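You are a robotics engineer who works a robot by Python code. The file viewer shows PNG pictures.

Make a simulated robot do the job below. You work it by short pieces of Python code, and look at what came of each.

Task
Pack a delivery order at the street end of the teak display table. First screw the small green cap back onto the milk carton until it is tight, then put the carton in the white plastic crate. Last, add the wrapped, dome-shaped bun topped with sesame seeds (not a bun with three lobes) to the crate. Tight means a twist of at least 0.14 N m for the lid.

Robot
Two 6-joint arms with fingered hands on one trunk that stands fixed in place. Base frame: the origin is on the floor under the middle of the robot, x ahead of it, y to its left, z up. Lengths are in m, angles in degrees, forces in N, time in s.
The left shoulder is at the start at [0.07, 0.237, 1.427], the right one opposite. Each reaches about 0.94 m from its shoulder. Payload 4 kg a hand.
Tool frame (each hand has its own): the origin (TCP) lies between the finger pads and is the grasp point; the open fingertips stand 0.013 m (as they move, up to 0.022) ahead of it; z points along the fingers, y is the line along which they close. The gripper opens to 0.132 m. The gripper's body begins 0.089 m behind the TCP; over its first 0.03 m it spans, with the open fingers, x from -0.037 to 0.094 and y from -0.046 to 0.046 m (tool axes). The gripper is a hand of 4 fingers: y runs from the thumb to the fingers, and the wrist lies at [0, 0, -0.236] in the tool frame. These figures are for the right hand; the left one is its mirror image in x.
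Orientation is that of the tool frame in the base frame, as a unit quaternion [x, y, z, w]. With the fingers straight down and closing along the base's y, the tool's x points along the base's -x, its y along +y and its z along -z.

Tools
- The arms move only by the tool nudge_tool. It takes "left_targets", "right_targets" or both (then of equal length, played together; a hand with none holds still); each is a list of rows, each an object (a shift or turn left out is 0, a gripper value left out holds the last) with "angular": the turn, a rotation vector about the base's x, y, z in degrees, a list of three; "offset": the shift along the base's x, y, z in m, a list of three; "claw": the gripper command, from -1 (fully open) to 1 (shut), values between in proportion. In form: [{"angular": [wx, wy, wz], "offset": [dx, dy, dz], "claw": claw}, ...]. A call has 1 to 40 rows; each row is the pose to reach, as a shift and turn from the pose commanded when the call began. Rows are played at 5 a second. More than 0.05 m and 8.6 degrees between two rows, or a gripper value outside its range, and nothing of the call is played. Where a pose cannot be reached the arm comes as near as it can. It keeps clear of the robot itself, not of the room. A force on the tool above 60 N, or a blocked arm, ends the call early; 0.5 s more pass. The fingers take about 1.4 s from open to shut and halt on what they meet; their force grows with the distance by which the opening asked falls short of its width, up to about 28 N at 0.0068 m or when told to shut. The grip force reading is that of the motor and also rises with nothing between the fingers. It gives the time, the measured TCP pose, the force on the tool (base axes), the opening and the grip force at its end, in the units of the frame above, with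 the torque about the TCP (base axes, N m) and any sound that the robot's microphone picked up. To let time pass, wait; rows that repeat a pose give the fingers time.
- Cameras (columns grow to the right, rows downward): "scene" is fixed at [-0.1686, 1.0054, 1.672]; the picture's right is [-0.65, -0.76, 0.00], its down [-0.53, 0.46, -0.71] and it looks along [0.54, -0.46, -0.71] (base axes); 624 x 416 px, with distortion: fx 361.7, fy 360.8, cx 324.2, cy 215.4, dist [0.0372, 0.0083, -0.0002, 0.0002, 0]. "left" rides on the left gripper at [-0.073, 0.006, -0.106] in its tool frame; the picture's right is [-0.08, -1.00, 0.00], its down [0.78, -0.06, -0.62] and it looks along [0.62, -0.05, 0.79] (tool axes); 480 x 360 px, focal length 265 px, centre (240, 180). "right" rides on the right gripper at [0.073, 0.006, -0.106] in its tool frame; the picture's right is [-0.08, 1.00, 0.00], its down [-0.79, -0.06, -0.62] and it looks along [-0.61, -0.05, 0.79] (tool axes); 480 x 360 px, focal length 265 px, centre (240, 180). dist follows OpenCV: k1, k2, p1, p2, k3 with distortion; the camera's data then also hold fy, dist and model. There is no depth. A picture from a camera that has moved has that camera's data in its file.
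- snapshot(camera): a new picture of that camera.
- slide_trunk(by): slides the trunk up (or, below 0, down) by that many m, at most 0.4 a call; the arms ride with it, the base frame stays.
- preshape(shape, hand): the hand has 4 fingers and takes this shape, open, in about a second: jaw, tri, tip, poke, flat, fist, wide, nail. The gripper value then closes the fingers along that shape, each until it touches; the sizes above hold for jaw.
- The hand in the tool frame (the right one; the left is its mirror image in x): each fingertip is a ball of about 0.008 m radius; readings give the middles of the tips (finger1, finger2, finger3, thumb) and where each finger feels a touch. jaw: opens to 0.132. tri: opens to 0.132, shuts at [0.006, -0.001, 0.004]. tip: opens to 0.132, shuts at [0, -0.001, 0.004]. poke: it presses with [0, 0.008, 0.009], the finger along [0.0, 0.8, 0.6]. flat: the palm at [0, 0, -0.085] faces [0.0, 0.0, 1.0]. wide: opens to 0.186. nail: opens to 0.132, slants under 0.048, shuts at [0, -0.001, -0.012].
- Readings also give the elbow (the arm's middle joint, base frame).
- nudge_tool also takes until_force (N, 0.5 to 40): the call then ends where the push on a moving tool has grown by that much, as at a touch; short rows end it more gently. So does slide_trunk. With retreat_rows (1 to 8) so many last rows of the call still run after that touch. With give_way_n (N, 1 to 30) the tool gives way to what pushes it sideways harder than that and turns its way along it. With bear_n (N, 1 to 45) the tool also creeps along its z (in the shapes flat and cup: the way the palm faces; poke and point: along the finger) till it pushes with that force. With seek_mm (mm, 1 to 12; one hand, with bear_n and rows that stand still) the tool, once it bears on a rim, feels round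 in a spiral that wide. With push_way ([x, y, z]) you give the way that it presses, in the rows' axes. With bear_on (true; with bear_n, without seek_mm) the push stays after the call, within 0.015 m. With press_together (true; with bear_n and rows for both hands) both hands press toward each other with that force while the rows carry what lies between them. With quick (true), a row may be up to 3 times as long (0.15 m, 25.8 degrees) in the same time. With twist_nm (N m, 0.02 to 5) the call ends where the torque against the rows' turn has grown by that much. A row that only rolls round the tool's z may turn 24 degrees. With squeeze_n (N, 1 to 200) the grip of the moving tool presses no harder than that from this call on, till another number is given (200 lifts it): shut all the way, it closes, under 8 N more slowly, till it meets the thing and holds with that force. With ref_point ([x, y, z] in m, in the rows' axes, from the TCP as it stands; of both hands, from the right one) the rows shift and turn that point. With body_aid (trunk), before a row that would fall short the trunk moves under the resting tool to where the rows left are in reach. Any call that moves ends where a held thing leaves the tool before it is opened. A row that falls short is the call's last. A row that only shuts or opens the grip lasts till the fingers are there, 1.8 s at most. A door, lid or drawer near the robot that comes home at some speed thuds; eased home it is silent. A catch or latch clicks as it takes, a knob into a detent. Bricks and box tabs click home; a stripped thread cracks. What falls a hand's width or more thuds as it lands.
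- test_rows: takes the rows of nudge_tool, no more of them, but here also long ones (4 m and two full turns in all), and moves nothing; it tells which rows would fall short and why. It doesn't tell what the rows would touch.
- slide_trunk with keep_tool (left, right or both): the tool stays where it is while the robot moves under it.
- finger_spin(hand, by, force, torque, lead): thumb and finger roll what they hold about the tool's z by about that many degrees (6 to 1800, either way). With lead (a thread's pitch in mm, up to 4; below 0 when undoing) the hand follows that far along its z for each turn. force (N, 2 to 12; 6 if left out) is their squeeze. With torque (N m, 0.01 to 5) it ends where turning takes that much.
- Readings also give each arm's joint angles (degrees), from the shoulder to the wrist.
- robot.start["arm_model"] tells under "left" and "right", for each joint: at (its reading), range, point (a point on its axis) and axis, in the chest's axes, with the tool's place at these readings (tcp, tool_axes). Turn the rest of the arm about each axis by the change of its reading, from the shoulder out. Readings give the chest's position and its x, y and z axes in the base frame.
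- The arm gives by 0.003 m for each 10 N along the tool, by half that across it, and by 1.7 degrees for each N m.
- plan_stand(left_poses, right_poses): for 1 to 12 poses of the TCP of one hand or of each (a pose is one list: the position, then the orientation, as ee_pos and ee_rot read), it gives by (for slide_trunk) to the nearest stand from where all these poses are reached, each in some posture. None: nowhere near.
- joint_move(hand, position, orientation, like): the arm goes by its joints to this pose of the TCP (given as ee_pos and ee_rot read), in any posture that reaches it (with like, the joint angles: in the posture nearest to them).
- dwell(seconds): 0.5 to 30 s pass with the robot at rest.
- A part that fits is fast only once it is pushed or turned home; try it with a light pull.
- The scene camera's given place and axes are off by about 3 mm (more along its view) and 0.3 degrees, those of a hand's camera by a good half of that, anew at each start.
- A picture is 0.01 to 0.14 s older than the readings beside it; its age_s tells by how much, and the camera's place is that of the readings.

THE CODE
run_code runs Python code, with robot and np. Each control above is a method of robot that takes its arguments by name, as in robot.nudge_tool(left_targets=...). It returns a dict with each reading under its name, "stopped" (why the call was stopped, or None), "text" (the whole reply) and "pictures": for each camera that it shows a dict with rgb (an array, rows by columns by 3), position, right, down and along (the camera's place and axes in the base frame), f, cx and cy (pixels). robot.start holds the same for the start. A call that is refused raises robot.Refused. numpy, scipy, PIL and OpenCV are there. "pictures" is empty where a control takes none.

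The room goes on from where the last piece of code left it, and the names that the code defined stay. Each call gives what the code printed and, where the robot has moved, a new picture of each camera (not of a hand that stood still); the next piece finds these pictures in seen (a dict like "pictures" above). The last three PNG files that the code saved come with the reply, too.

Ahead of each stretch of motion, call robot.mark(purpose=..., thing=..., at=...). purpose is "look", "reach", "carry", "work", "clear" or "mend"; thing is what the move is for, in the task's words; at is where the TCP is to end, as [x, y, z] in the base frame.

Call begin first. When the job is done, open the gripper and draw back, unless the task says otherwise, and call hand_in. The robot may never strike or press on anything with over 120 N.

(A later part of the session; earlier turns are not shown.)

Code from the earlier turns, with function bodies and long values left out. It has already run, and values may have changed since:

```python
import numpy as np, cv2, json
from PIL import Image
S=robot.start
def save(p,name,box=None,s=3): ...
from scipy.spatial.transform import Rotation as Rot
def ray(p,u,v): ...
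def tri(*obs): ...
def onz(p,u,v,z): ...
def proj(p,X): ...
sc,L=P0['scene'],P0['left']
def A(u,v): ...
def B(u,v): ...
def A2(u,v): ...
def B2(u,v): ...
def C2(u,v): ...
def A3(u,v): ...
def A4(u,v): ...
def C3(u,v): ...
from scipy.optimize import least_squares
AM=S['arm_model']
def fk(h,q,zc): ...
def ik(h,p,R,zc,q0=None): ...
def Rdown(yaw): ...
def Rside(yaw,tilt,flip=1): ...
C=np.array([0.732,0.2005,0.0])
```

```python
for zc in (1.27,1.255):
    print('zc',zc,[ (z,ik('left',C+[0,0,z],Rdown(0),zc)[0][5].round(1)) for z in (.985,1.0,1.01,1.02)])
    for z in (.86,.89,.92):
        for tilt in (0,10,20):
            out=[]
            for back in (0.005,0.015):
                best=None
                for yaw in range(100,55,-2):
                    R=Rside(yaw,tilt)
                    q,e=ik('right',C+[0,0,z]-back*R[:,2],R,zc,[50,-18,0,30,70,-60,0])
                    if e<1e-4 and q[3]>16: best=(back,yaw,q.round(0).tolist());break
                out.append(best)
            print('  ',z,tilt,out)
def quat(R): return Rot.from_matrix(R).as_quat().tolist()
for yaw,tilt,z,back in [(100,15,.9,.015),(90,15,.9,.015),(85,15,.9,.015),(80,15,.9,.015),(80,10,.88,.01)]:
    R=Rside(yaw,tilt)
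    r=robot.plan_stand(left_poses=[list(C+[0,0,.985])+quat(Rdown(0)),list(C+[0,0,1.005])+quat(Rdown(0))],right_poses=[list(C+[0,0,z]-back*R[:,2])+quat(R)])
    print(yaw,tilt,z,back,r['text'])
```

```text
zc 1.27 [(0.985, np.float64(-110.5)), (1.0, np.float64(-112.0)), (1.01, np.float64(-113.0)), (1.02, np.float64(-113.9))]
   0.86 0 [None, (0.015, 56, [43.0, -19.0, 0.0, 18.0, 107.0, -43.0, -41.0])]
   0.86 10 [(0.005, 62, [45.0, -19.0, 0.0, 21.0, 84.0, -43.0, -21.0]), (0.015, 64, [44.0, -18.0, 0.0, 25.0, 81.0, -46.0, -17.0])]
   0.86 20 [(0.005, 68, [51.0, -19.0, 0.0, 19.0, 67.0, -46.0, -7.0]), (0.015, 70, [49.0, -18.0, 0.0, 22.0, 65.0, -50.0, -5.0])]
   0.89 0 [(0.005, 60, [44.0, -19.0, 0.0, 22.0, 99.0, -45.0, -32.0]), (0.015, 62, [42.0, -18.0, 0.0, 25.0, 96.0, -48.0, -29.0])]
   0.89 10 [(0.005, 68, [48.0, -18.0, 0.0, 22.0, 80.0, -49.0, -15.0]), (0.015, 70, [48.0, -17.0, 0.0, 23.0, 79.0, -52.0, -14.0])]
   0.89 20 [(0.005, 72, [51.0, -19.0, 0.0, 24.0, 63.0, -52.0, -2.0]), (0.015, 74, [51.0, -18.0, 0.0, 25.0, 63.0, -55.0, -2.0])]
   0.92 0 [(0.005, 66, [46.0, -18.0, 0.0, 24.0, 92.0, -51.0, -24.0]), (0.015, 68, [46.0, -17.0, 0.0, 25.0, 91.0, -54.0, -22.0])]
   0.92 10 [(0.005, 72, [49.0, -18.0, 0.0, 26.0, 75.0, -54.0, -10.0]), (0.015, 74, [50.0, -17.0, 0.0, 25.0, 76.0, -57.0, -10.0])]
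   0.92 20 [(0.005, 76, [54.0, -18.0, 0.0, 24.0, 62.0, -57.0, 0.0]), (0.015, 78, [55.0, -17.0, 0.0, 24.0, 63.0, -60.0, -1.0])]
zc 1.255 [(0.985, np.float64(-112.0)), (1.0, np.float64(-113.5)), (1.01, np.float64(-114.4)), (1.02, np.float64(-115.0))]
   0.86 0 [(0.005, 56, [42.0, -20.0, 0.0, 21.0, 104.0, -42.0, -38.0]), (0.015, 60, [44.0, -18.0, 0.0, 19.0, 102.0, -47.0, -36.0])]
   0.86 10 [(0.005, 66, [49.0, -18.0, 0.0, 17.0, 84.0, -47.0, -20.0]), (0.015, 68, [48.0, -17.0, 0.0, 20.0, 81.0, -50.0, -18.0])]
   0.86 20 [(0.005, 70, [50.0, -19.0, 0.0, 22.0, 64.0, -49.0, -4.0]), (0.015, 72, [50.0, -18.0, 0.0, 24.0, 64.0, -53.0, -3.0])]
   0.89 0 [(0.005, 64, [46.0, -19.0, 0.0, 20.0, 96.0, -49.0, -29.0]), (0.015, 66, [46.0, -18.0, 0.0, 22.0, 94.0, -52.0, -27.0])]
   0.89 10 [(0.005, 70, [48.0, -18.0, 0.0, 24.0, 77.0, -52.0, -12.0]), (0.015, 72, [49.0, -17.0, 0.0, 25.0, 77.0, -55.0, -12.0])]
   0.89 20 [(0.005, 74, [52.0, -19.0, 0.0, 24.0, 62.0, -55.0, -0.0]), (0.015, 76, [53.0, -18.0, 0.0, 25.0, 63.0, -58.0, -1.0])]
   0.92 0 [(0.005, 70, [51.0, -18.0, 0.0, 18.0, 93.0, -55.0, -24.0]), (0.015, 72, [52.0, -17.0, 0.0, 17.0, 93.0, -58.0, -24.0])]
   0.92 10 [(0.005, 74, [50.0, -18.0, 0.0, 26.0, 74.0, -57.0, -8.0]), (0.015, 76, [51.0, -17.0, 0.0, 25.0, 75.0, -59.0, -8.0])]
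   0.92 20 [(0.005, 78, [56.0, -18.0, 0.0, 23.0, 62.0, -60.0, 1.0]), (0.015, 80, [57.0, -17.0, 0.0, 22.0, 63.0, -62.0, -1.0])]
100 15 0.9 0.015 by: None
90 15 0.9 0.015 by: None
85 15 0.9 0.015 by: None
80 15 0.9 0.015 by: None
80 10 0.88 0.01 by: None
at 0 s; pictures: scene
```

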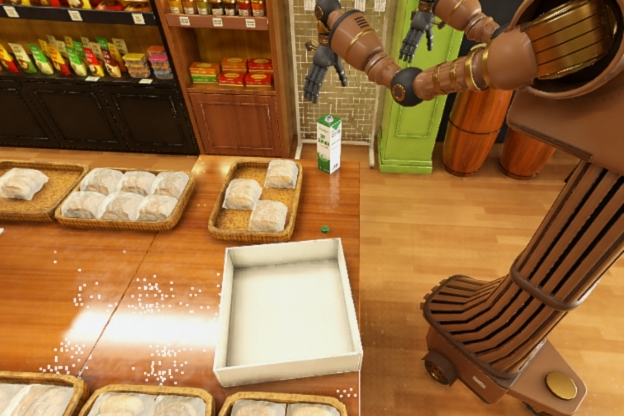

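```python
lp=[list(C+[0,0,.985])+quat(Rdown(0)),list(C+[0,0,1.005])+quat(Rdown(0))]
print('left only',robot.plan_stand(left_poses=lp)['text'])
for yaw,tilt,z,back in [(90,15,.9,.005),(80,15,.9,.005),(75,15,.9,.005),(70,15,.9,.005),(70,10,.89,.005),(65,10,.89,.0),(60,10,.88,.0),(70,20,.88,.005)]:
  for flip in (1,-1):
    R=Rside(yaw,tilt,flip);rp=[list(C+[0,0,z]-back*R[:,2])+quat(R)]
    print(yaw,tilt,z,back,flip,'| both',robot.plan_stand(left_poses=lp,right_poses=rp)['text'],'| right',robot.plan_stand(right_poses=rp)['text'])
```

```text
left only by: None
90 15 0.9 0.005 1 | both by: None | right by: None
90 15 0.9 0.005 -1 | both by: None | right by: None
80 15 0.9 0.005 1 | both by: None | right by: -0.5
80 15 0.9 0.005 -1 | both by: None | right by: -0.5
75 15 0.9 0.005 1 | both by: None | right by: -0.6
75 15 0.9 0.005 -1 | both by: None | right by: -0.6
70 15 0.9 0.005 1 | both by: None | right by: -0.7
70 15 0.9 0.005 -1 | both by: None | right by: -0.7
70 10 0.89 0.005 1 | both by: None | right by: -0.7
70 10 0.89 0.005 -1 | both by: None | right by: -0.7
65 10 0.89 0.0 1 | both by: None | right by: None
65 10 0.89 0.0 -1 | both by: None | right by: None
60 10 0.88 0.0 1 | both by: None | right by: -0.8
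60 10 0.88 0.0 -1 | both by: None | right by: -0.8
70 20 0.88 0.005 1 | both by: None | right by: None
70 20 0.88 0.005 -1 | both by: None | right by: None
at 0 s; pictures: scene
```

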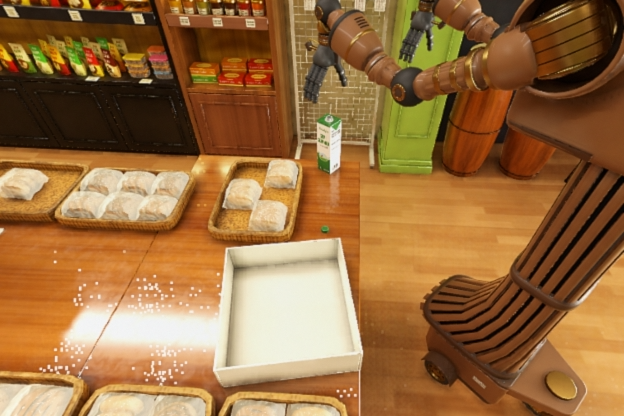

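```python
cur={'left':(np.array(S['left_ee_pos']),Rot.from_quat(S['left_ee_rot']).as_matrix()),'right':(np.array(S['right_ee_pos']),Rot.from_quat(S['right_ee_rot']).as_matrix())}
def row(h,p,R,claw=None):
    p0,R0=cur[h];d={'offset':(np.array(p)-p0).tolist(),'angular':Rot.from_matrix(R@R0.T).as_rotvec(degrees=True).tolist()}
    if claw is not None:d['claw']=claw
    return d
dz=0.16
print(robot.test_rows(left_targets=[row('left',C+[0,0,z+dz],Rdown(0)) for z in (1.02,1.01,1.0,.985,.975,.93)])['text'])
for yaw,tilt,z,back in [(75,15,.9,.005),(70,15,.9,.005),(70,10,.89,.005),(65,15,.89,.0),(65,15,.88,.0),(60,10,.88,.0)]:
    R=Rside(yaw,tilt);p=C+[0,0,z+dz]-back*R[:,2]
    print(yaw,tilt,z,back,ik('right',p,R,1.4276,[50,-18,0,30,70,-60,0]),robot.test_rows(right_targets=[row('right',p-0.08*R[:,2],R),row('right',p,R)])['text'])
```

```text
every row is in reach
left fingertips at the last pose, as now bent (base frame): [[0.755, 0.274, 1.085], [0.732, 0.274, 1.085], [0.709, 0.274, 1.085], [0.732, 0.124, 1.086]]
75 15 0.9 0.005 (array([ 57.8037, -17.5698,   0.    ,  10.218 ,  76.0464, -53.3065,
       -14.5734]), 0.002790850557305827) every row is in reach
right fingertips at the last pose, as now bent (base frame): [[0.805, 0.187, 1.084], [0.803, 0.181, 1.061], [0.802, 0.175, 1.039], [0.659, 0.219, 1.062]]
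70 15 0.9 0.005 (array([ 46.7167, -18.9498,   0.    ,  30.2463,  66.457 , -52.0229,
        -2.555 ]), 6.423080286057797e-10) right hand would fall short: row 1, 2 (row 1: the arm would meet the robot's body; short by 0.006 m and 2.0 degrees; the last pose is in reach with the trunk moved by -0.45 m; with body_aid the robot looks for a place from which the rows are in reach)
right fingertips at the last pose, as now bent (base frame): [[0.803, 0.181, 1.084], [0.801, 0.175, 1.061], [0.799, 0.169, 1.039], [0.661, 0.225, 1.062]]
70 10 0.89 0.005 (array([ 54.6788, -17.7191,   0.    ,  10.2147,  85.4166, -50.2199,
       -22.1721]), 0.0005374292440577928) right hand would fall short: row 2 (row 2: the arm would meet the robot's body; short by 0.07 m and 0.0 degrees; another posture of the arm reaches the last pose; with body_aid the robot looks for a place from which the rows are in reach)
right fingertips at the last pose, as now bent (base frame): [[0.803, 0.179, 1.074], [0.801, 0.175, 1.052], [0.8, 0.171, 1.029], [0.661, 0.225, 1.052]]
65 15 0.89 0.0 (array([ 42.8637, -20.4161,   0.    ,  34.4075,  64.134 , -46.9232,
        -0.4309]), 4.407690625192547e-10) right hand would fall short: row 1, 2 (row 1: the arm would meet the robot's body; short by 0.027 m and 9.0 degrees; the last pose is in reach with the trunk moved by -0.55 m; with body_aid the robot looks for a place from which the rows are in reach)
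right fingertips at the last pose, as now bent (base frame): [[0.803, 0.179, 1.072], [0.801, 0.173, 1.05], [0.798, 0.168, 1.028], [0.665, 0.235, 1.051]]
65 15 0.88 0.0 (array([ 44.1665, -20.0716,   0.    ,  30.4566,  67.087 , -45.8406,
        -3.8916]), 2.92019075712341e-12) right hand would fall short: row 1, 2 (row 1: the arm would meet the robot's body; short by 0.024 m and 9.0 degrees; the last pose is in reach with the trunk moved by -0.55 m; with body_aid the robot looks for a place from which the rows are in reach)
right fingertips at the last pose, as now bent (base frame): [[0.803, 0.179, 1.062], [0.801, 0.173, 1.04], [0.798, 0.168, 1.018], [0.665, 0.235, 1.041]]
60 10 0.88 0.0 (array([ 39.7307, -20.8921,   0.    ,  34.1875,  73.8014, -41.5385,
        -9.2458]), 1.0723055640681444e-10) right hand would fall short: row 1, 2 (row 1: the arm would meet the robot's body; short by 0.039 m and 14.0 degrees; the last pose is in reach with the trunk moved by -0.65 m; with body_aid the robot looks for a place from which the rows are in reach)
right fingertips at the last pose, as now bent (base frame): [[0.8, 0.171, 1.063], [0.798, 0.168, 1.041], [0.796, 0.164, 1.018], [0.669, 0.241, 1.041]]
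at 0 s; pictures: scene
```

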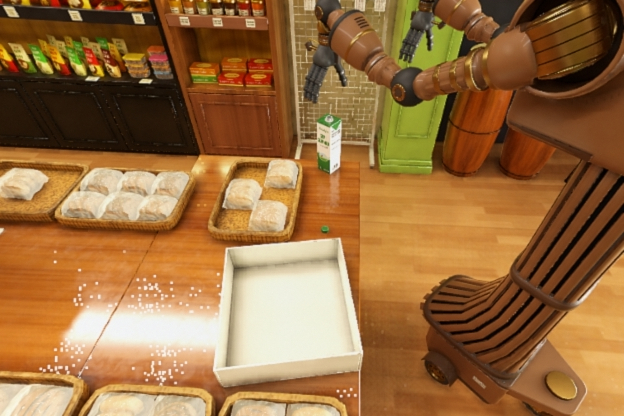

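```python
for dz in (0.16,0.18):
  for yaw,tilt,z,back in [(80,15,.9,.01),(78,20,.9,.01),(75,15,.9,.005),(75,20,.89,.005),(72,15,.89,.005),(70,15,.9,.005),(70,10,.89,.005),(65,15,.88,.0)]:
    R=Rside(yaw,tilt);p=C+[0,0,z+dz]-back*R[:,2]
    lr=[row('left',[.55,.44,1.05],Rdown(0))]*2+[row('left',C+[0,0,1.01+dz],Rdown(0)),row('left',C+[0,0,.98+dz],Rdown(0))]
    t=robot.test_rows(left_targets=lr,right_targets=[row('right',p-0.08*R[:,2],R)]+[row('right',p,R)]*3)['text']
    print(dz,yaw,tilt,z,back,[l[:170] for l in t.split('\n') if 'fingertips' not in l])
```

```text
0.16 80 15 0.9 0.01 ['left hand would fall short: row 1, 2, 3 (row 1: joint 5 at its end (1 is at the shoulder); short by 0.241 m and 0.0 degrees; another posture of the arm reaches the last p', 'right hand would fall short: row 2, 3, 4 (row 2: the arm is stretched; short by 0.025 m and 0.0 degrees; the last pose is in reach with the trunk moved by -0.05 m; with b']
0.16 78 20 0.9 0.01 ['left hand would fall short: row 1, 2, 3 (row 1: joint 5 at its end (1 is at the shoulder); short by 0.241 m and 0.0 degrees; another posture of the arm reaches the last p']
0.16 75 15 0.9 0.005 ['left hand would fall short: row 1, 2, 3 (row 1: joint 5 at its end (1 is at the shoulder); short by 0.242 m and 0.0 degrees; another posture of the arm reaches the last p']
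0.16 75 20 0.89 0.005 ['left hand would fall short: row 1, 2, 3 (row 1: joint 5 at its end (1 is at the shoulder); short by 0.241 m and 0.0 degrees; another posture of the arm reaches the last p']
0.16 72 15 0.89 0.005 ['left hand would fall short: row 1, 2, 3 (row 1: joint 5 at its end (1 is at the shoulder); short by 0.242 m and 0.0 degrees; another posture of the arm reaches the last p', "right hand would fall short: row 2, 3, 4 (row 2: the arm would meet the robot's body; short by 0.055 m and 0.0 degrees; another posture of the arm reaches the last pose; "]
0.16 70 15 0.9 0.005 ['left hand would fall short: row 1, 2, 3 (row 1: joint 5 at its end (1 is at the shoulder); short by 0.242 m and 0.0 degrees; another posture of the arm reaches the last p', "right hand would fall short: row 1, 2, 3, 4 (row 1: the arm would meet the robot's body; short by 0.006 m and 2.0 degrees; the last pose is in reach with the trunk moved "]
0.16 70 10 0.89 0.005 ['left hand would fall short: row 1, 2, 3 (row 1: joint 5 at its end (1 is at the shoulder); short by 0.242 m and 0.0 degrees; another posture of the arm reaches the last p', "right hand would fall short: row 2, 3, 4 (row 2: the arm would meet the robot's body; short by 0.07 m and 0.0 degrees; another posture of the arm reaches the last pose; w"]
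0.16 65 15 0.88 0.0 ['left hand would fall short: row 1, 2, 3 (row 1: joint 5 at its end (1 is at the shoulder); short by 0.243 m and 0.0 degrees; another posture of the arm reaches the last p', "right hand would fall short: row 1, 2, 3, 4 (row 1: the arm would meet the robot's body; short by 0.024 m and 9.0 degrees; the last pose is in reach with the trunk moved "]
0.18 80 15 0.9 0.01 ['left hand would fall short: row 1, 2, 3 (row 1: joint 5 at its end (1 is at the shoulder); short by 0.241 m and 0.0 degrees; another posture of the arm reaches the last p', 'right hand would fall short: row 2, 3, 4 (row 2: the arm is stretched; short by 0.008 m and 0.0 degrees; the last pose is in reach with the trunk moved by -0.05 m; with b']
0.18 78 20 0.9 0.01 ['left hand would fall short: row 1, 2, 3 (row 1: joint 5 at its end (1 is at the shoulder); short by 0.241 m and 0.0 degrees; another posture of the arm reaches the last p']
0.18 75 15 0.9 0.005 ['left hand would fall short: row 1, 2, 3 (row 1: joint 5 at its end (1 is at the shoulder); short by 0.242 m and 0.0 degrees; another posture of the arm reaches the last p']
0.18 75 20 0.89 0.005 ['left hand would fall short: row 1, 2, 3 (row 1: joint 5 at its end (1 is at the shoulder); short by 0.241 m and 0.0 degrees; another posture of the arm reaches the last p', "right hand would fall short: row 2, 3, 4 (row 2: the arm would meet the robot's body; short by 0.039 m and 0.0 degrees; another posture of the arm reaches the last pose; "]
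0.18 72 15 0.89 0.005 ['left hand would fall short: row 1, 2, 3 (row 1: joint 5 at its end (1 is at the shoulder); short by 0.242 m and 0.0 degrees; another posture of the arm reaches the last p', "right hand would fall short: row 2, 3, 4 (row 2: the arm would meet the robot's body; short by 0.074 m and 0.0 degrees; the last pose is in reach with the trunk moved by "]
0.18 70 15 0.9 0.005 ['left hand would fall short: row 1, 2, 3 (row 1: joint 5 at its end (1 is at the shoulder); short by 0.242 m and 0.0 degrees; another posture of the arm reaches the last p', "right hand would fall short: row 1, 2, 3, 4 (row 1: the arm would meet the robot's body; short by 0.009 m and 3.0 degrees; the last pose is in reach with the trunk moved "]
0.18 70 10 0.89 0.005 ['left hand would fall short: row 1, 2, 3 (row 1: joint 5 at its end (1 is at the shoulder); short by 0.242 m and 0.0 degrees; another posture of the arm reaches the last p', "right hand would fall short: row 2, 3, 4 (row 2: the arm would meet the robot's body; short by 0.08 m and 1.0 degrees; the last pose is in reach with the trunk moved by -"]
0.18 65 15 0.88 0.0 ['left hand would fall short: row 1, 2, 3 (row 1: joint 5 at its end (1 is at the shoulder); short by 0.243 m and 0.0 degrees; another posture of the arm reaches the last p', "right hand would fall short: row 1, 2, 3, 4 (row 1: the arm would meet the robot's body; short by 0.028 m and 10.0 degrees; the last pose is in reach with the trunk moved"]
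at 0 s; pictures: scene
```

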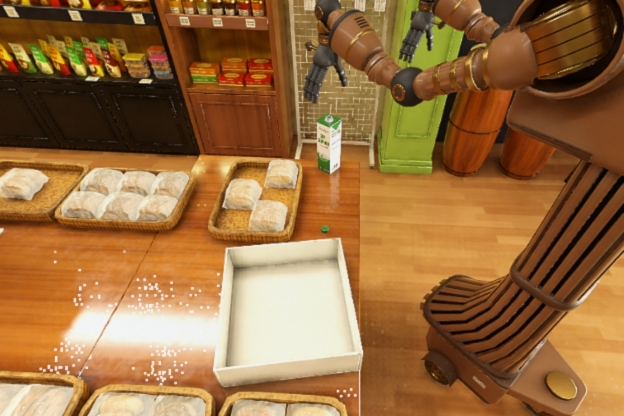

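```python
CAP=np.array([0.475,0.443,0.76])
robot.mark(purpose='reach',thing='small green cap',at=[0.475,0.443,0.763])
r=robot.preshape(shape='tip',hand='left');print(r['text'])
```

```text
clock: 0.9
left_ee_pos: [0.6985, 0.2368, 1.1118]
left_ee_rot: [0.0, 1.0, 0.0, 0.0]
left_force: [0.6, 0.4, 1.0]
left_torque: [-0.01, 0.0, -0.01]
left_finger_gap: 0.1319
left_grip_force: 0.1
left_shape: tip
left_fingertips: [[-0.0225, 0.0999, -0.0098], [-0.0002, 0.0738, 0.0049], [0.0236, 0.1002, -0.0107], [0.0004, -0.076, 0.0037]]
left_joint angles: [52.8, 0.0, 0.0, 61.5, 0.0, -114.3, 90.0]
left_elbow: [0.3718, 0.2353, 1.233]
right_ee_pos: [0.699, -0.2365, 1.11]
right_ee_rot: [-0.001, 1.0, 0.0, 0.0]
right_force: [0.4, -0.1, -0.2]
right_torque: [-0.02, 0.0, 0.01]
right_finger_gap: 0.1319
right_grip_force: 0.1
right_shape: jaw
right_fingertips: [[0.0228, 0.0742, 0.0049], [0.0001, 0.0736, 0.0056], [-0.0237, 0.0733, 0.0049], [0.0002, -0.0752, 0.0036]]
right_joint angles: [52.8, 0.0, 0.0, 61.5, -0.1, -114.3, -90.0]
right_elbow: [0.3742, -0.2376, 1.2358]
trunk travel left (down, up): [-0.91, 0.03]
chest position: [0.0012, 0.0008, 1.4276]
chest axes: [[1.0, 0.0, -0.0004], [0.0, 1.0, 0.0], [0.0004, 0.0, 1.0]]
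at 1 s; pictures: scene
```

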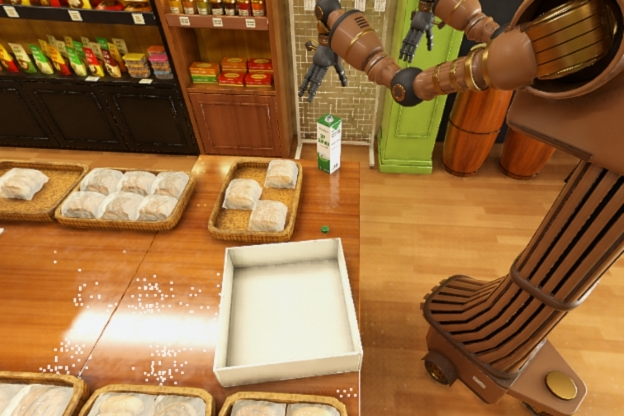

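```python
from scipy.spatial.transform import Slerp
from scipy.interpolate import PchipInterpolator
ST={'r':r}
def upd(r):
    ST['r']=r;return r
def meas(h):
    r=ST['r'];return np.array(r[h+'_ee_pos']),Rot.from_quat(r[h+'_ee_rot']).as_matrix()
def zc(): return ST['r']['chest position'][2]
def qnow(h): return np.array(ST['r'][h+'_joint angles'],float)
def brief(r,hs=('left','right')):
    keep=('clock','chest position','stop','sound')
    for l in r['text'].split('\n'):
        if l.startswith('chest axes') or l.startswith('trunk travel') or 'elbow' in l[:12]: continue
        if l.startswith('left_') and 'left' not in hs: continue
        if l.startswith('right_') and 'right' not in hs: continue
        print(l)
    print('stopped:',r['stopped'])
def dense_joint(h,qs,z,n=300):
    qs=np.array(qs,float);t=np.r_[0,np.cumsum(np.abs(np.diff(qs,axis=0)).max(1))];t/=t[-1]
    f=PchipInterpolator(t,qs) if len(qs)>2 else (lambda s:qs[0]+np.outer(s,qs[1]-qs[0]))
    return [fk(h,q,z)[:2] for q in f(np.linspace(0,1,n))]
def dense_cart(wps,n=300):
    P=np.array([w[0] for w in wps]);Rs=Rot.from_matrix([w[1] for w in wps])
    d=[max(np.linalg.norm(P[i+1]-P[i])/.05,(Rs[i+1]*Rs[i].inv()).magnitude()/.15,1e-3) for i in range(len(P)-1)]
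    t=np.r_[0,np.cumsum(d)];t/=t[-1];s=np.linspace(0,1,n)
    pp=PchipInterpolator(t,P)(s) if len(P)>2 else P[0]+np.outer(s,P[1]-P[0])
    return list(zip(pp,Slerp(t,Rs)(s).as_matrix()))
def arclen(D,vp,va):
    return np.r_[0,np.cumsum([max(np.linalg.norm(b[0]-a[0])/vp,np.degrees(Rot.from_matrix(b[1]@a[1].T).magnitude())/va,1e-9) for a,b in zip(D[:-1],D[1:])])]
def ease(n,k=3):
    w=np.array([min(1,(i+.7)/k,(n-i-.3)/k) for i in range(n)]);return np.cumsum(w)/w.sum(),w.sum()
def nrows(D,vp=.042,va=8.0,k=3):
    Lg=arclen(D,vp,va)[-1];n=1
    while ease(n,k)[1]<Lg:n+=1
    return n
def sample(D,n,vp=.042,va=8.0,k=3):
    s=arclen(D,vp,va);out=[]
    for u in ease(n,k)[0]*s[-1]:
        i=min(max(np.searchsorted(s,u),1),len(s)-1);a=np.clip((u-s[i-1])/(s[i]-s[i-1]),0,1)
        Ra=D[i-1][1];rv=Rot.from_matrix(D[i][1]@Ra.T).as_rotvec()
        out.append((D[i-1][0]*(1-a)+D[i][0]*a,Rot.from_rotvec(a*rv).as_matrix()@Ra))
    return out
def rows(h,poses,claw=None):
    out=[]
    for i,(p,R) in enumerate(poses):
        c=None if claw is None else (float(claw[i]) if hasattr(claw,'__len__') else claw)
        out.append(row(h,p,R,c))
    return out
def claw_for(gap): return 1-2*gap/0.132
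cur={h:meas(h) for h in ('left','right')}
for z in (.763,.80,.83,.84,.85):
    print(z,ik('left',[.475,.443,z],Rdown(100),1.2676,[30,20,0,80,0,-100,160]))
RR=Rside(77,18);PR=C+[0,0,.895]-.007*RR[:,2]
for b in (.09,.05,0): print(ik('right',PR-b*RR[:,2],RR,1.2676,[50,-18,0,30,70,-60,0]))
qL,_=ik('left',[.475,.443,.99],Rdown(100),1.4276,[30,20,0,80,0,-100,160])
qR,_=ik('right',PR-.09*RR[:,2]+[0,0,.16],RR,1.4276,[50,-18,0,30,70,-60,0])
DL=dense_joint('left',[qnow('left'),qL],1.4276);DR=dense_joint('right',[qnow('right'),qR],1.4276)
n=max(nrows(DL),nrows(DR));print(nrows(DL),nrows(DR))
pl,pr=sample(DL,n),sample(DR,n)
for a,b in zip(pl,pr):print(a[0],a[1][:,2].round(2),b[0])
print(robot.test_rows(left_targets=rows('left',pl)+[row('left',*pl[-1])],right_targets=rows('right',pr)+[row('right',PR+[0,0,.16],RR)])['text'])
```

```text
0.763 (array([  14.1132,   30.5813,    0.    ,   81.0086,   31.1918, -102.4803,
        172.    ]), 0.05728073082632529)
0.8 (array([  16.3444,   30.809 ,    0.    ,   84.5933,   29.4344, -109.2041,
        172.    ]), 0.06374527720995904)
0.83 (array([  18.4276,   30.4361,    0.    ,   87.5466,   26.8966, -114.8908,
        172.    ]), 0.06807026648811833)
0.84 (array([  18.502 ,   31.2506,    0.    ,   88.4372,   28.0656, -115.    ,
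        172.    ]), 0.06951106401500208)
0.85 (array([  18.5699,   32.1771,    0.    ,   89.2686,   29.4659, -115.    ,
        172.    ]), 0.0712989561140407)
(array([ 40.6453, -12.2068,   0.    ,  49.7592,  61.2349, -70.5567,
         7.772 ]), 4.093047475571285e-11)
(array([ 45.5636, -14.7454,   0.    ,  38.105 ,  62.2659, -64.9906,
         2.5789]), 6.92341490942501e-09)
(array([ 58.6705, -17.5464,   0.    ,  10.2164,  71.549 , -54.1746,
       -11.7303]), 0.00544800548400484)
14 19
[0.6974 0.2409 1.1092] [-0. -0. -1.] [ 0.7007 -0.229   1.1082]
[0.693  0.2491 1.1022] [-0.01 -0.   -1.  ] [ 0.7042 -0.2112  1.0996]
[0.6857 0.2621 1.0914] [-0.01 -0.01 -1.  ] [ 0.7085 -0.1836  1.0881]
[0.6768 0.2765 1.0799] [-0.02 -0.01 -1.  ] [ 0.7118 -0.1539  1.0779]
[0.6674 0.2908 1.0688] [-0.03 -0.01 -1.  ] [ 0.7137 -0.1254  1.0702]
[0.6572 0.3051 1.0582] [-0.04 -0.02 -1.  ] [ 0.7147 -0.0983  1.0646]
[0.6465 0.3192 1.0481] [-0.04 -0.02 -1.  ] [ 0.715  -0.0726  1.0609]
[0.6351 0.3332 1.0386] [-0.05 -0.01 -1.  ] [ 0.7148 -0.0484  1.059 ]
[0.6231 0.347  1.0297] [-0.06 -0.01 -1.  ] [ 0.7143 -0.0257  1.0584]
[0.6106 0.3606 1.0214] [-0.07 -0.01 -1.  ] [ 0.7136 -0.0045  1.059 ]
[0.5975 0.374  1.0138] [-0.08 -0.01 -1.  ] [0.7128 0.0152 1.0607]
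[0.5838 0.387  1.0068] [-0.09 -0.   -1.  ] [0.7121 0.0334 1.0631]
[0.5697 0.3997 1.0006] [-0.1   0.01 -1.  ] [0.7114 0.0502 1.0663]
[0.5551 0.412  0.9951] [-0.11  0.01 -0.99] [0.7109 0.0655 1.0699]
[0.54   0.4239 0.9903] [-0.12  0.02 -0.99] [0.7107 0.0794 1.0738]
[0.5245 0.4353 0.9863] [-0.13  0.03 -0.99] [0.7107 0.0921 1.0779]
[0.5102 0.445  0.9834] [-0.14  0.04 -0.99] [0.7109 0.1023 1.0817]
[0.5011 0.4509 0.9819] [-0.15  0.04 -0.99] [0.7111 0.1083 1.084 ]
[0.4973 0.4533 0.9813] [-0.15  0.05 -0.99] [0.7112 0.1106 1.085 ]
right hand would fall short: row 20 (row 20: the arm is stretched; short by 0.012 m and 0.0 degrees; the last pose is in reach with the trunk moved by -0.05 m; with body_aid the robot looks for a place from which the rows are in reach)
left fingertips at the last pose, as now bent (base frame): [[0.403, 0.485, 1.007], [0.424, 0.46, 0.987], [0.398, 0.439, 1.005], [0.572, 0.446, 0.966]]
right fingertips at the last pose, as now bent (base frame): [[0.805, 0.189, 1.079], [0.803, 0.182, 1.057], [0.802, 0.175, 1.035], [0.658, 0.214, 1.058]]
at 1 s; pictures: scene
```

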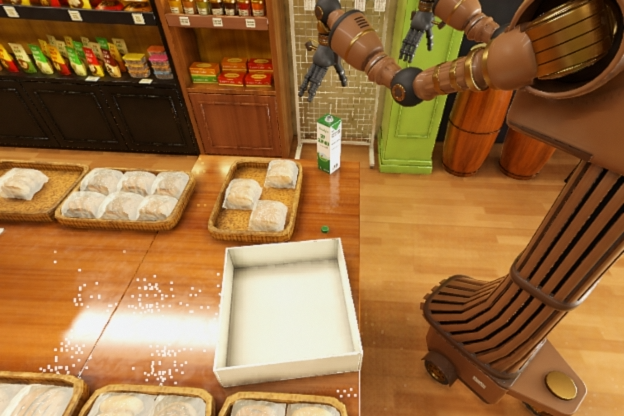

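```python
import matplotlib
```

```text
Traceback (most recent call last):
  File "code12", line 2, in <module>
    import matplotlib
ModuleNotFoundError: No module named 'matplotlib'
at 1 s; pictures: none, as the robot has not moved
```

```python
def ortho(p,z,x0,x1,y0,y1,res=0.0005,grid=0.05):
    xs=np.arange(x1,x0,-res);ys=np.arange(y1,y0,-res)
    X,Y=np.meshgrid(xs,ys,indexing='ij');W=np.stack([X,Y,np.full_like(X,z)],-1)-p['position']
    d=W@p['along'];x=W@p['right']/d;y=W@p['down']/d
    if 'dist' in p and p['dist'] is not None:
        k=p['dist'];r2=x*x+y*y;s=1+k[0]*r2+k[1]*r2*r2;x,y=x*s,y*s
    im=cv2.remap(p['rgb'],(p['cx']+p['f']*x).astype('f'),(p['cy']+p.get('fy',p['f'])*y).astype('f'),cv2.INTER_CUBIC).copy()
    if grid:
        for gx in np.arange(np.ceil(x0/grid)*grid,x1,grid):
            i=int(round((x1-gx)/res));cv2.line(im,(0,i),(im.shape[1],i),(0,0,255),1);cv2.putText(im,'%.3f'%gx,(2,i-2),0,.4,(0,0,255))
        for gy in np.arange(np.ceil(y0/grid)*grid,y1,grid):
            j=int(round((y1-gy)/res));cv2.line(im,(j,0),(j,im.shape[0]),(0,0,255),1);cv2.putText(im,'%.3f'%gy,(j+2,12),0,.4,(0,0,255))
    return im
Image.fromarray(np.hstack([ortho(sc,.79,.33,.75,.35,.72),ortho(L,.79,.33,.75,.35,.72)])).save('a.png')
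```

```text
at 1 s; pictures: a.png
```

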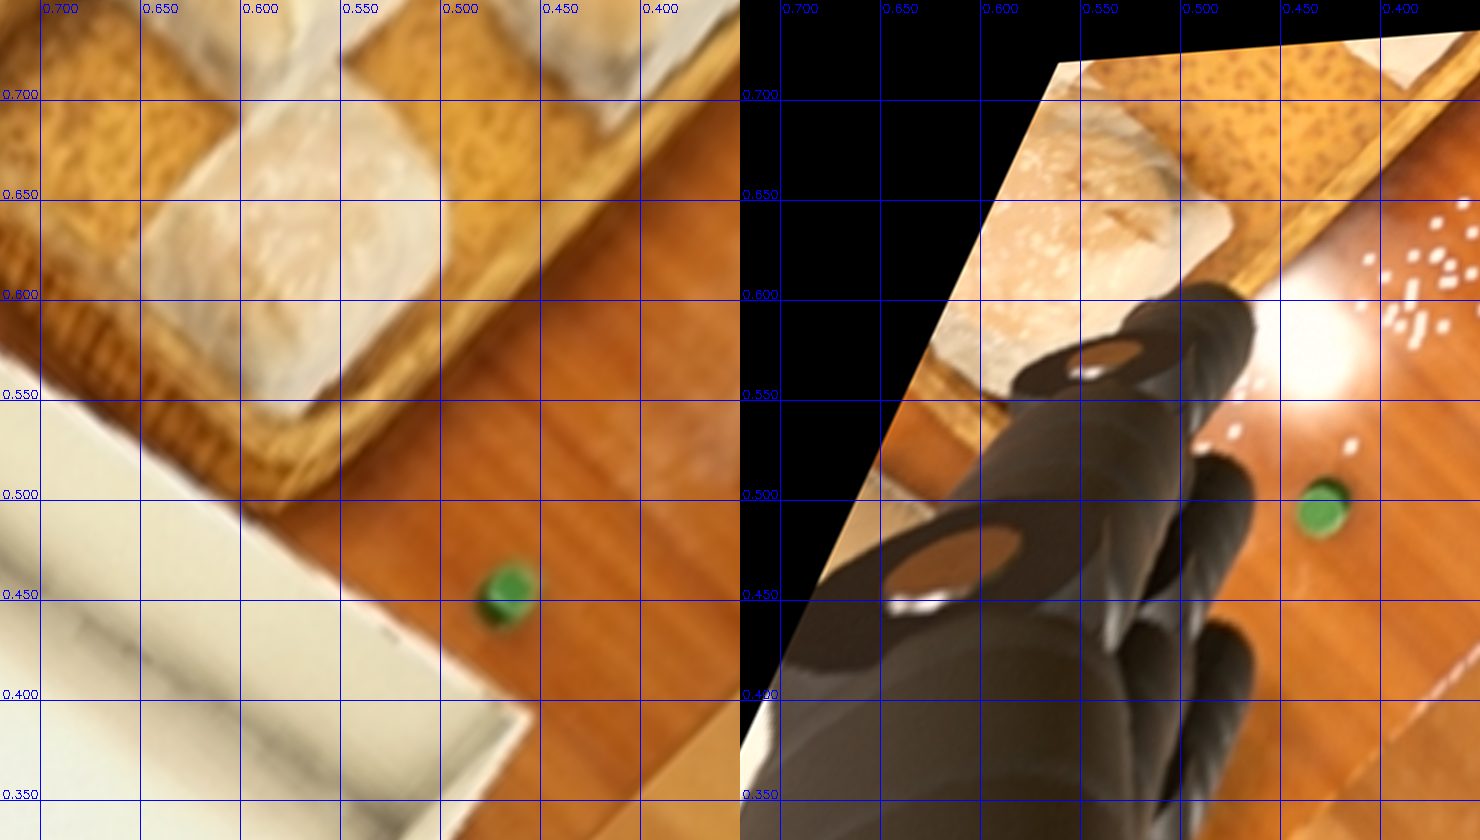

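```python
for dz in (0.16,0.17):
  for yaw,tilt,z,back in [(78,20,.9,.01),(77,18,.9,.01),(76,18,.9,.008),(76,16,.9,.01),(75,16,.9,.008),(75,15,.9,.005),(74,15,.9,.005)]:
    R=Rside(yaw,tilt);p=C+[0,0,z+dz]-back*R[:,2]
    lr=[row('left',C+[0,0,1.012+dz],Rdown(0),.6)]*2+[row('left',C+[0,0,.98+dz],Rdown(0),.6),row('left',C+[0,0,.98+dz],Rdown(-60),.6)]
    t=robot.test_rows(left_targets=lr,right_targets=[row('right',p-0.08*R[:,2],R)]+[row('right',p,R,0)]*3)['text']
    print(dz,yaw,tilt,z,back,ik('right',p,R,1.4276,[50,-18,0,30,70,-60,0])[0].round(1),[l[:130] for l in t.split('\n') if 'fingertips' not in l])
for z in (.763,.80,.82,.83,.84):
    print(z,ik('left',[.475,.443,z],Rdown(10),1.2626,[30,20,0,80,0,-100,90]))
```

```text
0.16 78 20 0.9 0.01 [ 59.9 -17.5   0.   10.2  68.6 -55.5  -9.3] ['right hand would fall short: row 2, 3, 4 (row 2: the arm is stretched; short by 0.006 m and 0.0 degrees; the last pose is in reach']
0.16 77 18 0.9 0.01 [ 59.1 -17.3   0.   10.2  71.6 -55.1 -11.4] ['right hand would fall short: row 2, 4 (row 2: the arm is stretched; short by 0.003 m and 0.0 degrees; the last pose is in reach wi']
0.16 76 18 0.9 0.008 [ 59.  -17.5   0.   10.2  71.8 -54.1 -11.3] ['every row is in reach']
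0.16 76 16 0.9 0.01 [ 58.3 -17.2   0.   10.2  74.5 -54.6 -13.5] ['every row is in reach']
0.16 75 16 0.9 0.008 [ 58.2 -17.4   0.   10.2  74.8 -53.7 -13.5] ['every row is in reach']
0.16 75 15 0.9 0.005 [ 57.8 -17.6   0.   10.2  76.  -53.3 -14.6] ['right hand would fall short: row 2 (row 2: the arm is stretched; short by 0.004 m and 0.0 degrees; the last pose is in reach with ']
0.16 74 15 0.9 0.005 [ 57.7 -17.7   0.   10.2  76.4 -52.7 -14.7] ['every row is in reach']
0.17 78 20 0.9 0.01 [ 60.7 -17.5   0.   10.2  68.5 -56.3  -8.5] ['every row is in reach']
0.17 77 18 0.9 0.01 [ 57.9 -17.4   0.   14.1  69.5 -56.5  -8.3] ['every row is in reach']
0.17 76 18 0.9 0.008 [ 54.9 -17.8   0.   19.6  67.  -56.4  -5. ] ['every row is in reach']
0.17 76 16 0.9 0.01 [ 55.4 -17.3   0.   17.6  70.7 -56.4  -8.3] ['every row is in reach']
0.17 75 16 0.9 0.008 [ 53.2 -17.7   0.   21.5  69.  -55.9  -6. ] ['every row is in reach']
0.17 75 15 0.9 0.005 [ 56.5 -17.6   0.   14.3  73.8 -54.6 -11.3] ['every row is in reach']
0.17 74 15 0.9 0.005 [ 52.6 -18.    0.   21.6  70.3 -54.8  -6.9] ['every row is in reach']
0.763 (array([  6.1074,  33.951 ,   0.    ,  93.6364,  34.2256, -99.1464,
       102.0573]), 3.556263024853761e-14)
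0.8 (array([   6.9909,   36.8459,    0.    ,   97.8584,   37.7   , -103.2748,
        104.8338]), 1.1545544836485527e-13)
0.82 (array([   7.7067,   38.422 ,    0.    ,   99.8693,   39.6994, -105.4045,
        106.3449]), 6.311988717758206e-14)
0.83 (array([   8.1285,   39.2061,    0.    ,  100.8048,   40.725 , -106.447 ,
        107.0987]), 3.292026699144634e-08)
0.84 (array([   8.5937,   39.9841,    0.    ,  101.694 ,   41.765 , -107.4767,
        107.8494]), 1.023573983199319e-08)
at 1 s; pictures: scene
```

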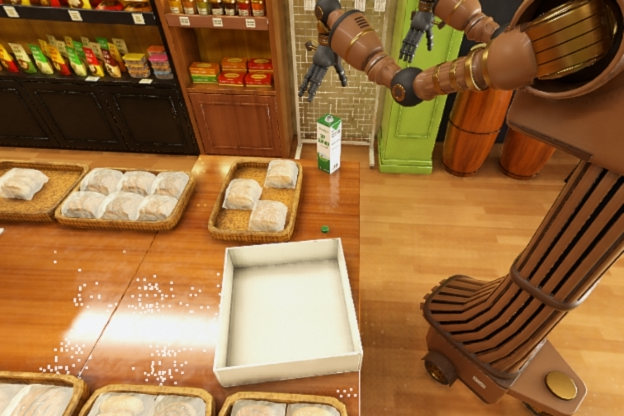

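```python
RR=Rside(75,16);PR=C+[0,0,.90]-.008*RR[:,2]
cur={h:meas(h) for h in ('left','right')}
Z=zc()
qL,e1=ik('left',[.475,.443,1.025],Rdown(10),Z,[10,35,0,95,40,-105,105])
qR,e2=ik('right',PR-.085*RR[:,2]+[0,0,.17],RR,Z,[45,-14,0,45,62,-65,0])
DL=dense_joint('left',[qnow('left'),qL],Z);DR=dense_joint('right',[qnow('right'),qR],Z)
n=max(nrows(DL),nrows(DR))
pl,pr=sample(DL,n),sample(DR,n)
lr=rows('left',pl,np.linspace(-1,claw_for(.05),n));rr=rows('right',pr)
t=robot.test_rows(left_targets=lr,right_targets=rr)['text'];print(e1,e2,n,t)
print(np.array([p[0] for p in pl]))
if 'every row is in reach' in t:
    robot.mark(purpose='reach',thing='small green cap (left hand) and milk carton (right hand)',at=[0.475,0.443,0.855])
    r=upd(robot.nudge_tool(left_targets=lr,right_targets=rr));brief(r)
    mid=r['pictures']
    if r['stopped'] is None and np.linalg.norm(np.array(r['left_ee_pos'])-pl[-1][0])<.01 and np.linalg.norm(np.array(r['right_ee_pos'])-pr[-1][0])<.01:
        r=upd(robot.slide_trunk(by=-0.17));brief(r)
```

```text
1.2554605400188478e-09 4.581992981084201e-08 19 every row is in reach
left fingertips at the last pose, as now bent (base frame): [[0.48, 0.545, 1.034], [0.462, 0.516, 1.019], [0.435, 0.537, 1.034], [0.488, 0.368, 1.021]]
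right fingertips at the last pose, as now bent (base frame): [[0.783, 0.106, 1.118], [0.781, 0.099, 1.096], [0.78, 0.093, 1.074], [0.637, 0.137, 1.096]]
[[0.6977 0.2413 1.1094]
 [0.694  0.2504 1.1032]
 [0.6875 0.2649 1.0936]
 [0.6796 0.281  1.0834]
 [0.6707 0.297  1.0739]
 [0.661  0.3129 1.0651]
 [0.6503 0.3286 1.057 ]
 [0.6387 0.344  1.0496]
 [0.6261 0.359  1.0431]
 [0.6125 0.3734 1.0374]
 [0.5979 0.3872 1.0327]
 [0.5823 0.4    1.0289]
 [0.5655 0.4118 1.026 ]
 [0.5478 0.4221 1.0242]
 [0.529  0.4306 1.0233]
 [0.5095 0.4371 1.0233]
 [0.4914 0.4411 1.024 ]
 [0.4798 0.4426 1.0247]
 [0.475  0.443  1.025 ]]
clock: 5.2
left_ee_pos: [0.476, 0.4425, 1.0232]
left_ee_rot: [-0.086, 0.996, 0.002, -0.001]
left_force: [0.7, 0.6, -0.2]
left_torque: [0.0, -0.01, -0.01]
left_finger_gap: 0.0495
left_grip_force: 0.0
left_shape: tip
left_fingertips: [[-0.0231, 0.1006, -0.0102], [0.0, 0.0317, 0.0048], [0.0227, 0.104, -0.013], [0.0001, -0.0354, 0.0024]]
left_joint angles: [9.8, 41.4, 0.0, 103.1, 43.5, -109.5, 108.9]
right_ee_pos: [0.7094, 0.1146, 1.097]
right_ee_rot: [0.633, 0.486, 0.479, -0.367]
right_force: [0.7, 0.2, 1.2]
right_torque: [0.02, 0.01, -0.01]
right_finger_gap: 0.1319
right_grip_force: 0.1
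right_shape: jaw
right_fingertips: [[0.0228, 0.0742, 0.0049], [0.0001, 0.0736, 0.0056], [-0.0237, 0.0733, 0.0049], [0.0002, -0.0752, 0.0036]]
right_joint angles: [38.4, -13.0, 0.0, 54.2, 61.6, -69.4, 9.7]
left joints allow a turn about the tool's z of: [280.0, -60.0]
right joints allow a turn about the tool's z of: [160.0, -180.0]
chest position: [0.0011, 0.001, 1.4276]
stopped: None
clock: 7.8
left_ee_pos: [0.4756, 0.4417, 0.8542]
left_ee_rot: [-0.086, 0.996, 0.002, -0.001]
left_force: [1.1, 0.1, -1.0]
left_torque: [0.01, -0.01, 0.02]
left_finger_gap: 0.0502
left_grip_force: 0.0
left_shape: tip
left_fingertips: [[-0.0231, 0.1006, -0.0102], [-0.0003, 0.0328, 0.0052], [0.0227, 0.104, -0.013], [0.0001, -0.0354, 0.0024]]
left_joint angles: [9.9, 41.1, 0.0, 102.9, 43.3, -109.5, 108.8]
right_ee_pos: [0.7089, 0.1137, 0.9276]
right_ee_rot: [0.633, 0.486, 0.478, -0.366]
right_force: [0.0, 0.5, 0.7]
right_torque: [0.01, 0.02, 0.01]
right_finger_gap: 0.1319
right_grip_force: 0.0
right_shape: jaw
right_fingertips: [[0.0228, 0.0742, 0.0049], [0.0001, 0.0736, 0.0056], [-0.0237, 0.0733, 0.0049], [0.0002, -0.0752, 0.0036]]
right_joint angles: [38.5, -12.9, 0.0, 53.8, 61.6, -69.3, 9.5]
chest position: [-0.0, -0.0007, 1.2594]
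stopped: None
at 8 s; pictures: scene, right, left
```

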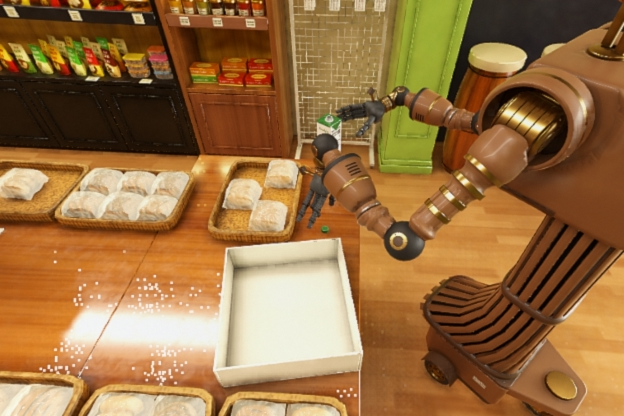

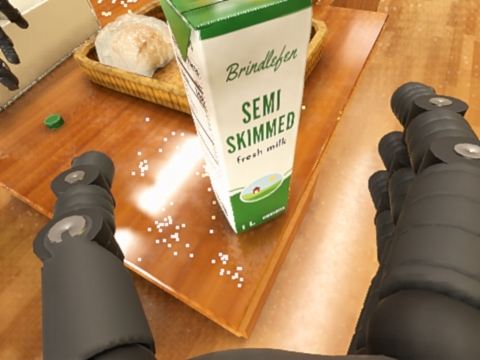

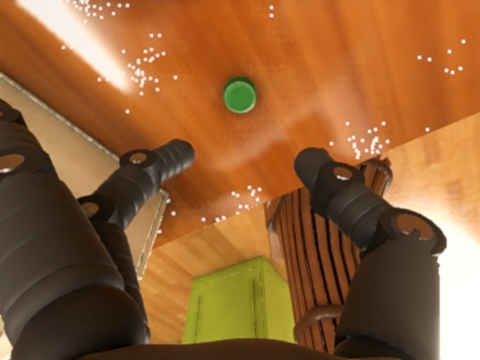

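```python
P1=dict(seen);L1,R1=P1['left'],P1['right']
print(mid.keys())
save(L1,'a.png',(210,65,270,125),14)
save(R1,'b.png',(140,0,340,250),5)
save(mid['right'],'c.png',None,3)
print(L1['position'],R1['position'])
print(proj(L1,CAP),proj(R1,CAP))
```

```text
dict_keys([])
Traceback (most recent call last):
  File "code16", line 6, in <module>
    save(mid['right'],'c.png',None,3)
         ~~~^^^^^^^^^
KeyError: 'right'
at 8 s; pictures: a.png, b.png
```

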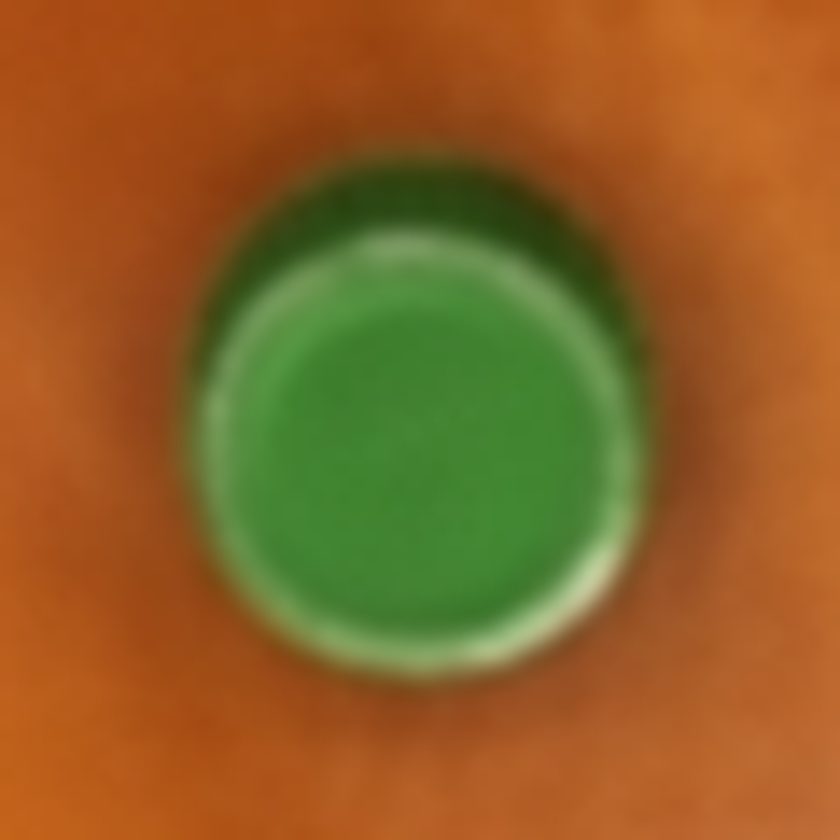

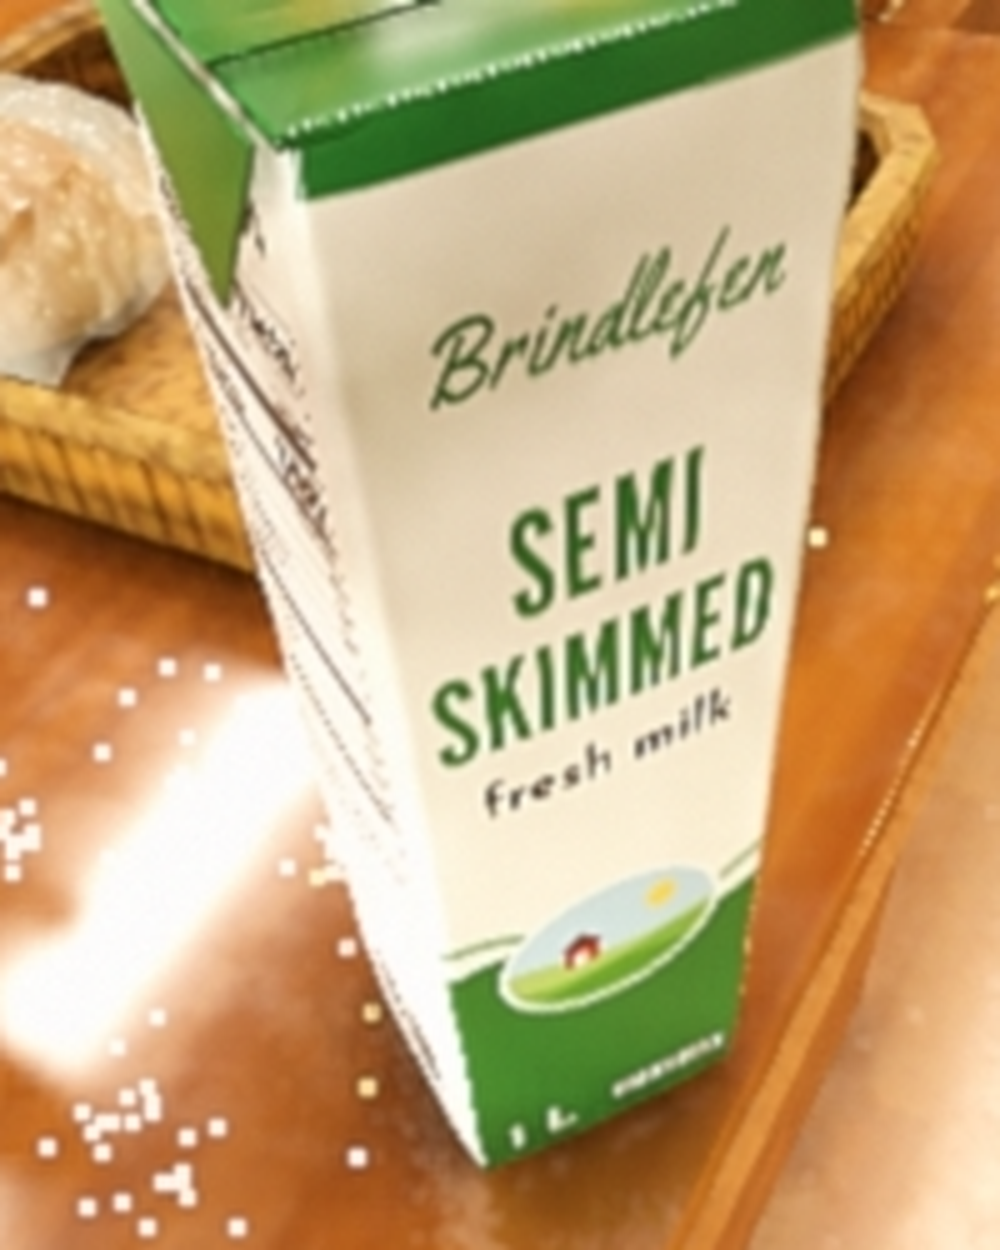

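```python
def D1(u,v): return (L1,210+u/14-.5,65+v/14-.5)
def E1(u,v): return (R1,140+u/5-.5,v/5-.5)
X,e=tri(D1(420,455),C2(404,405));print('cap top centre',X,e)
print(tri(D1(420,455),C2(404,405),A(810,769)))
for z in (.757,.76,.763):
    print(z,[onz(*D1(*q),z) for q in [(420,455),(190,450),(652,455),(420,222),(425,685)]])
for z in (.746,.748,.75): print('bottom edge',z,onz(*D1(420,148),z))
print('carton',onz(*E1(488,1170),.75),onz(*E1(732,1058),.75),'table corner',onz(R1,246,338,.75),tri((R1,246,338),B(1019,161)))
print('top corner',tri(E1(285,142),B2(962,785)))
print(proj(L1,CAP),proj(R1,CAP))
p,R=meas('left')
im=cv2.resize(L1['rgb'],None,fx=3,fy=3,interpolation=cv2.INTER_CUBIC)
for t in ST['r']['left_fingertips']:
    W=p+R@np.array(t);u=proj(L1,W);d=(W-L1['position'])@L1['along']
    cv2.circle(im,tuple(((u+.5)*3).astype(int)),int(3*265*.008/d),(255,0,0),1)
Image.fromarray(im).save('a.png')
save(R1,'b.png',(30,100,80,140),16)
```

```text
cap top centre [0.4733 0.4442 0.7572] [0.00011416278680882599, 0.00011416278680883984]
(array([0.4759, 0.4441, 0.7614]), [0.0010644327390764384, 0.0016938967439664868, 0.0016166325424443843])
0.757 [array([0.4733, 0.4443, 0.757 ]), array([0.4704, 0.4567, 0.757 ]), array([0.4765, 0.4317, 0.757 ]), array([0.4856, 0.4474, 0.757 ]), array([0.4602, 0.4407, 0.757 ])]
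0.76 [array([0.4744, 0.4445, 0.76  ]), array([0.4716, 0.4568, 0.76  ]), array([0.4775, 0.4322, 0.76  ]), array([0.4866, 0.4476, 0.76  ]), array([0.4615, 0.441 , 0.76  ])]
0.763 [array([0.4755, 0.4448, 0.763 ]), array([0.4727, 0.4569, 0.763 ]), array([0.4786, 0.4326, 0.763 ]), array([0.4875, 0.4478, 0.763 ]), array([0.4628, 0.4413, 0.763 ])]
bottom edge 0.746 [0.4862 0.4475 0.746 ]
bottom edge 0.748 [0.4868 0.4477 0.748 ]
bottom edge 0.75 [0.4873 0.4478 0.75  ]
carton [0.7071 0.1602 0.75  ] [0.7696 0.1696 0.75  ] table corner [0.6871 0.06   0.75  ] (array([0.6815, 0.0642, 0.7258]), [0.005288944869068113, 0.005288944869068216])
top corner (array([0.7051, 0.1605, 0.9718]), [0.0019083464323831922, 0.0019083464323834194])
[241.5931  96.746 ] [ 52.3567 118.4597]
at 8 s; pictures: a.png, b.png
```

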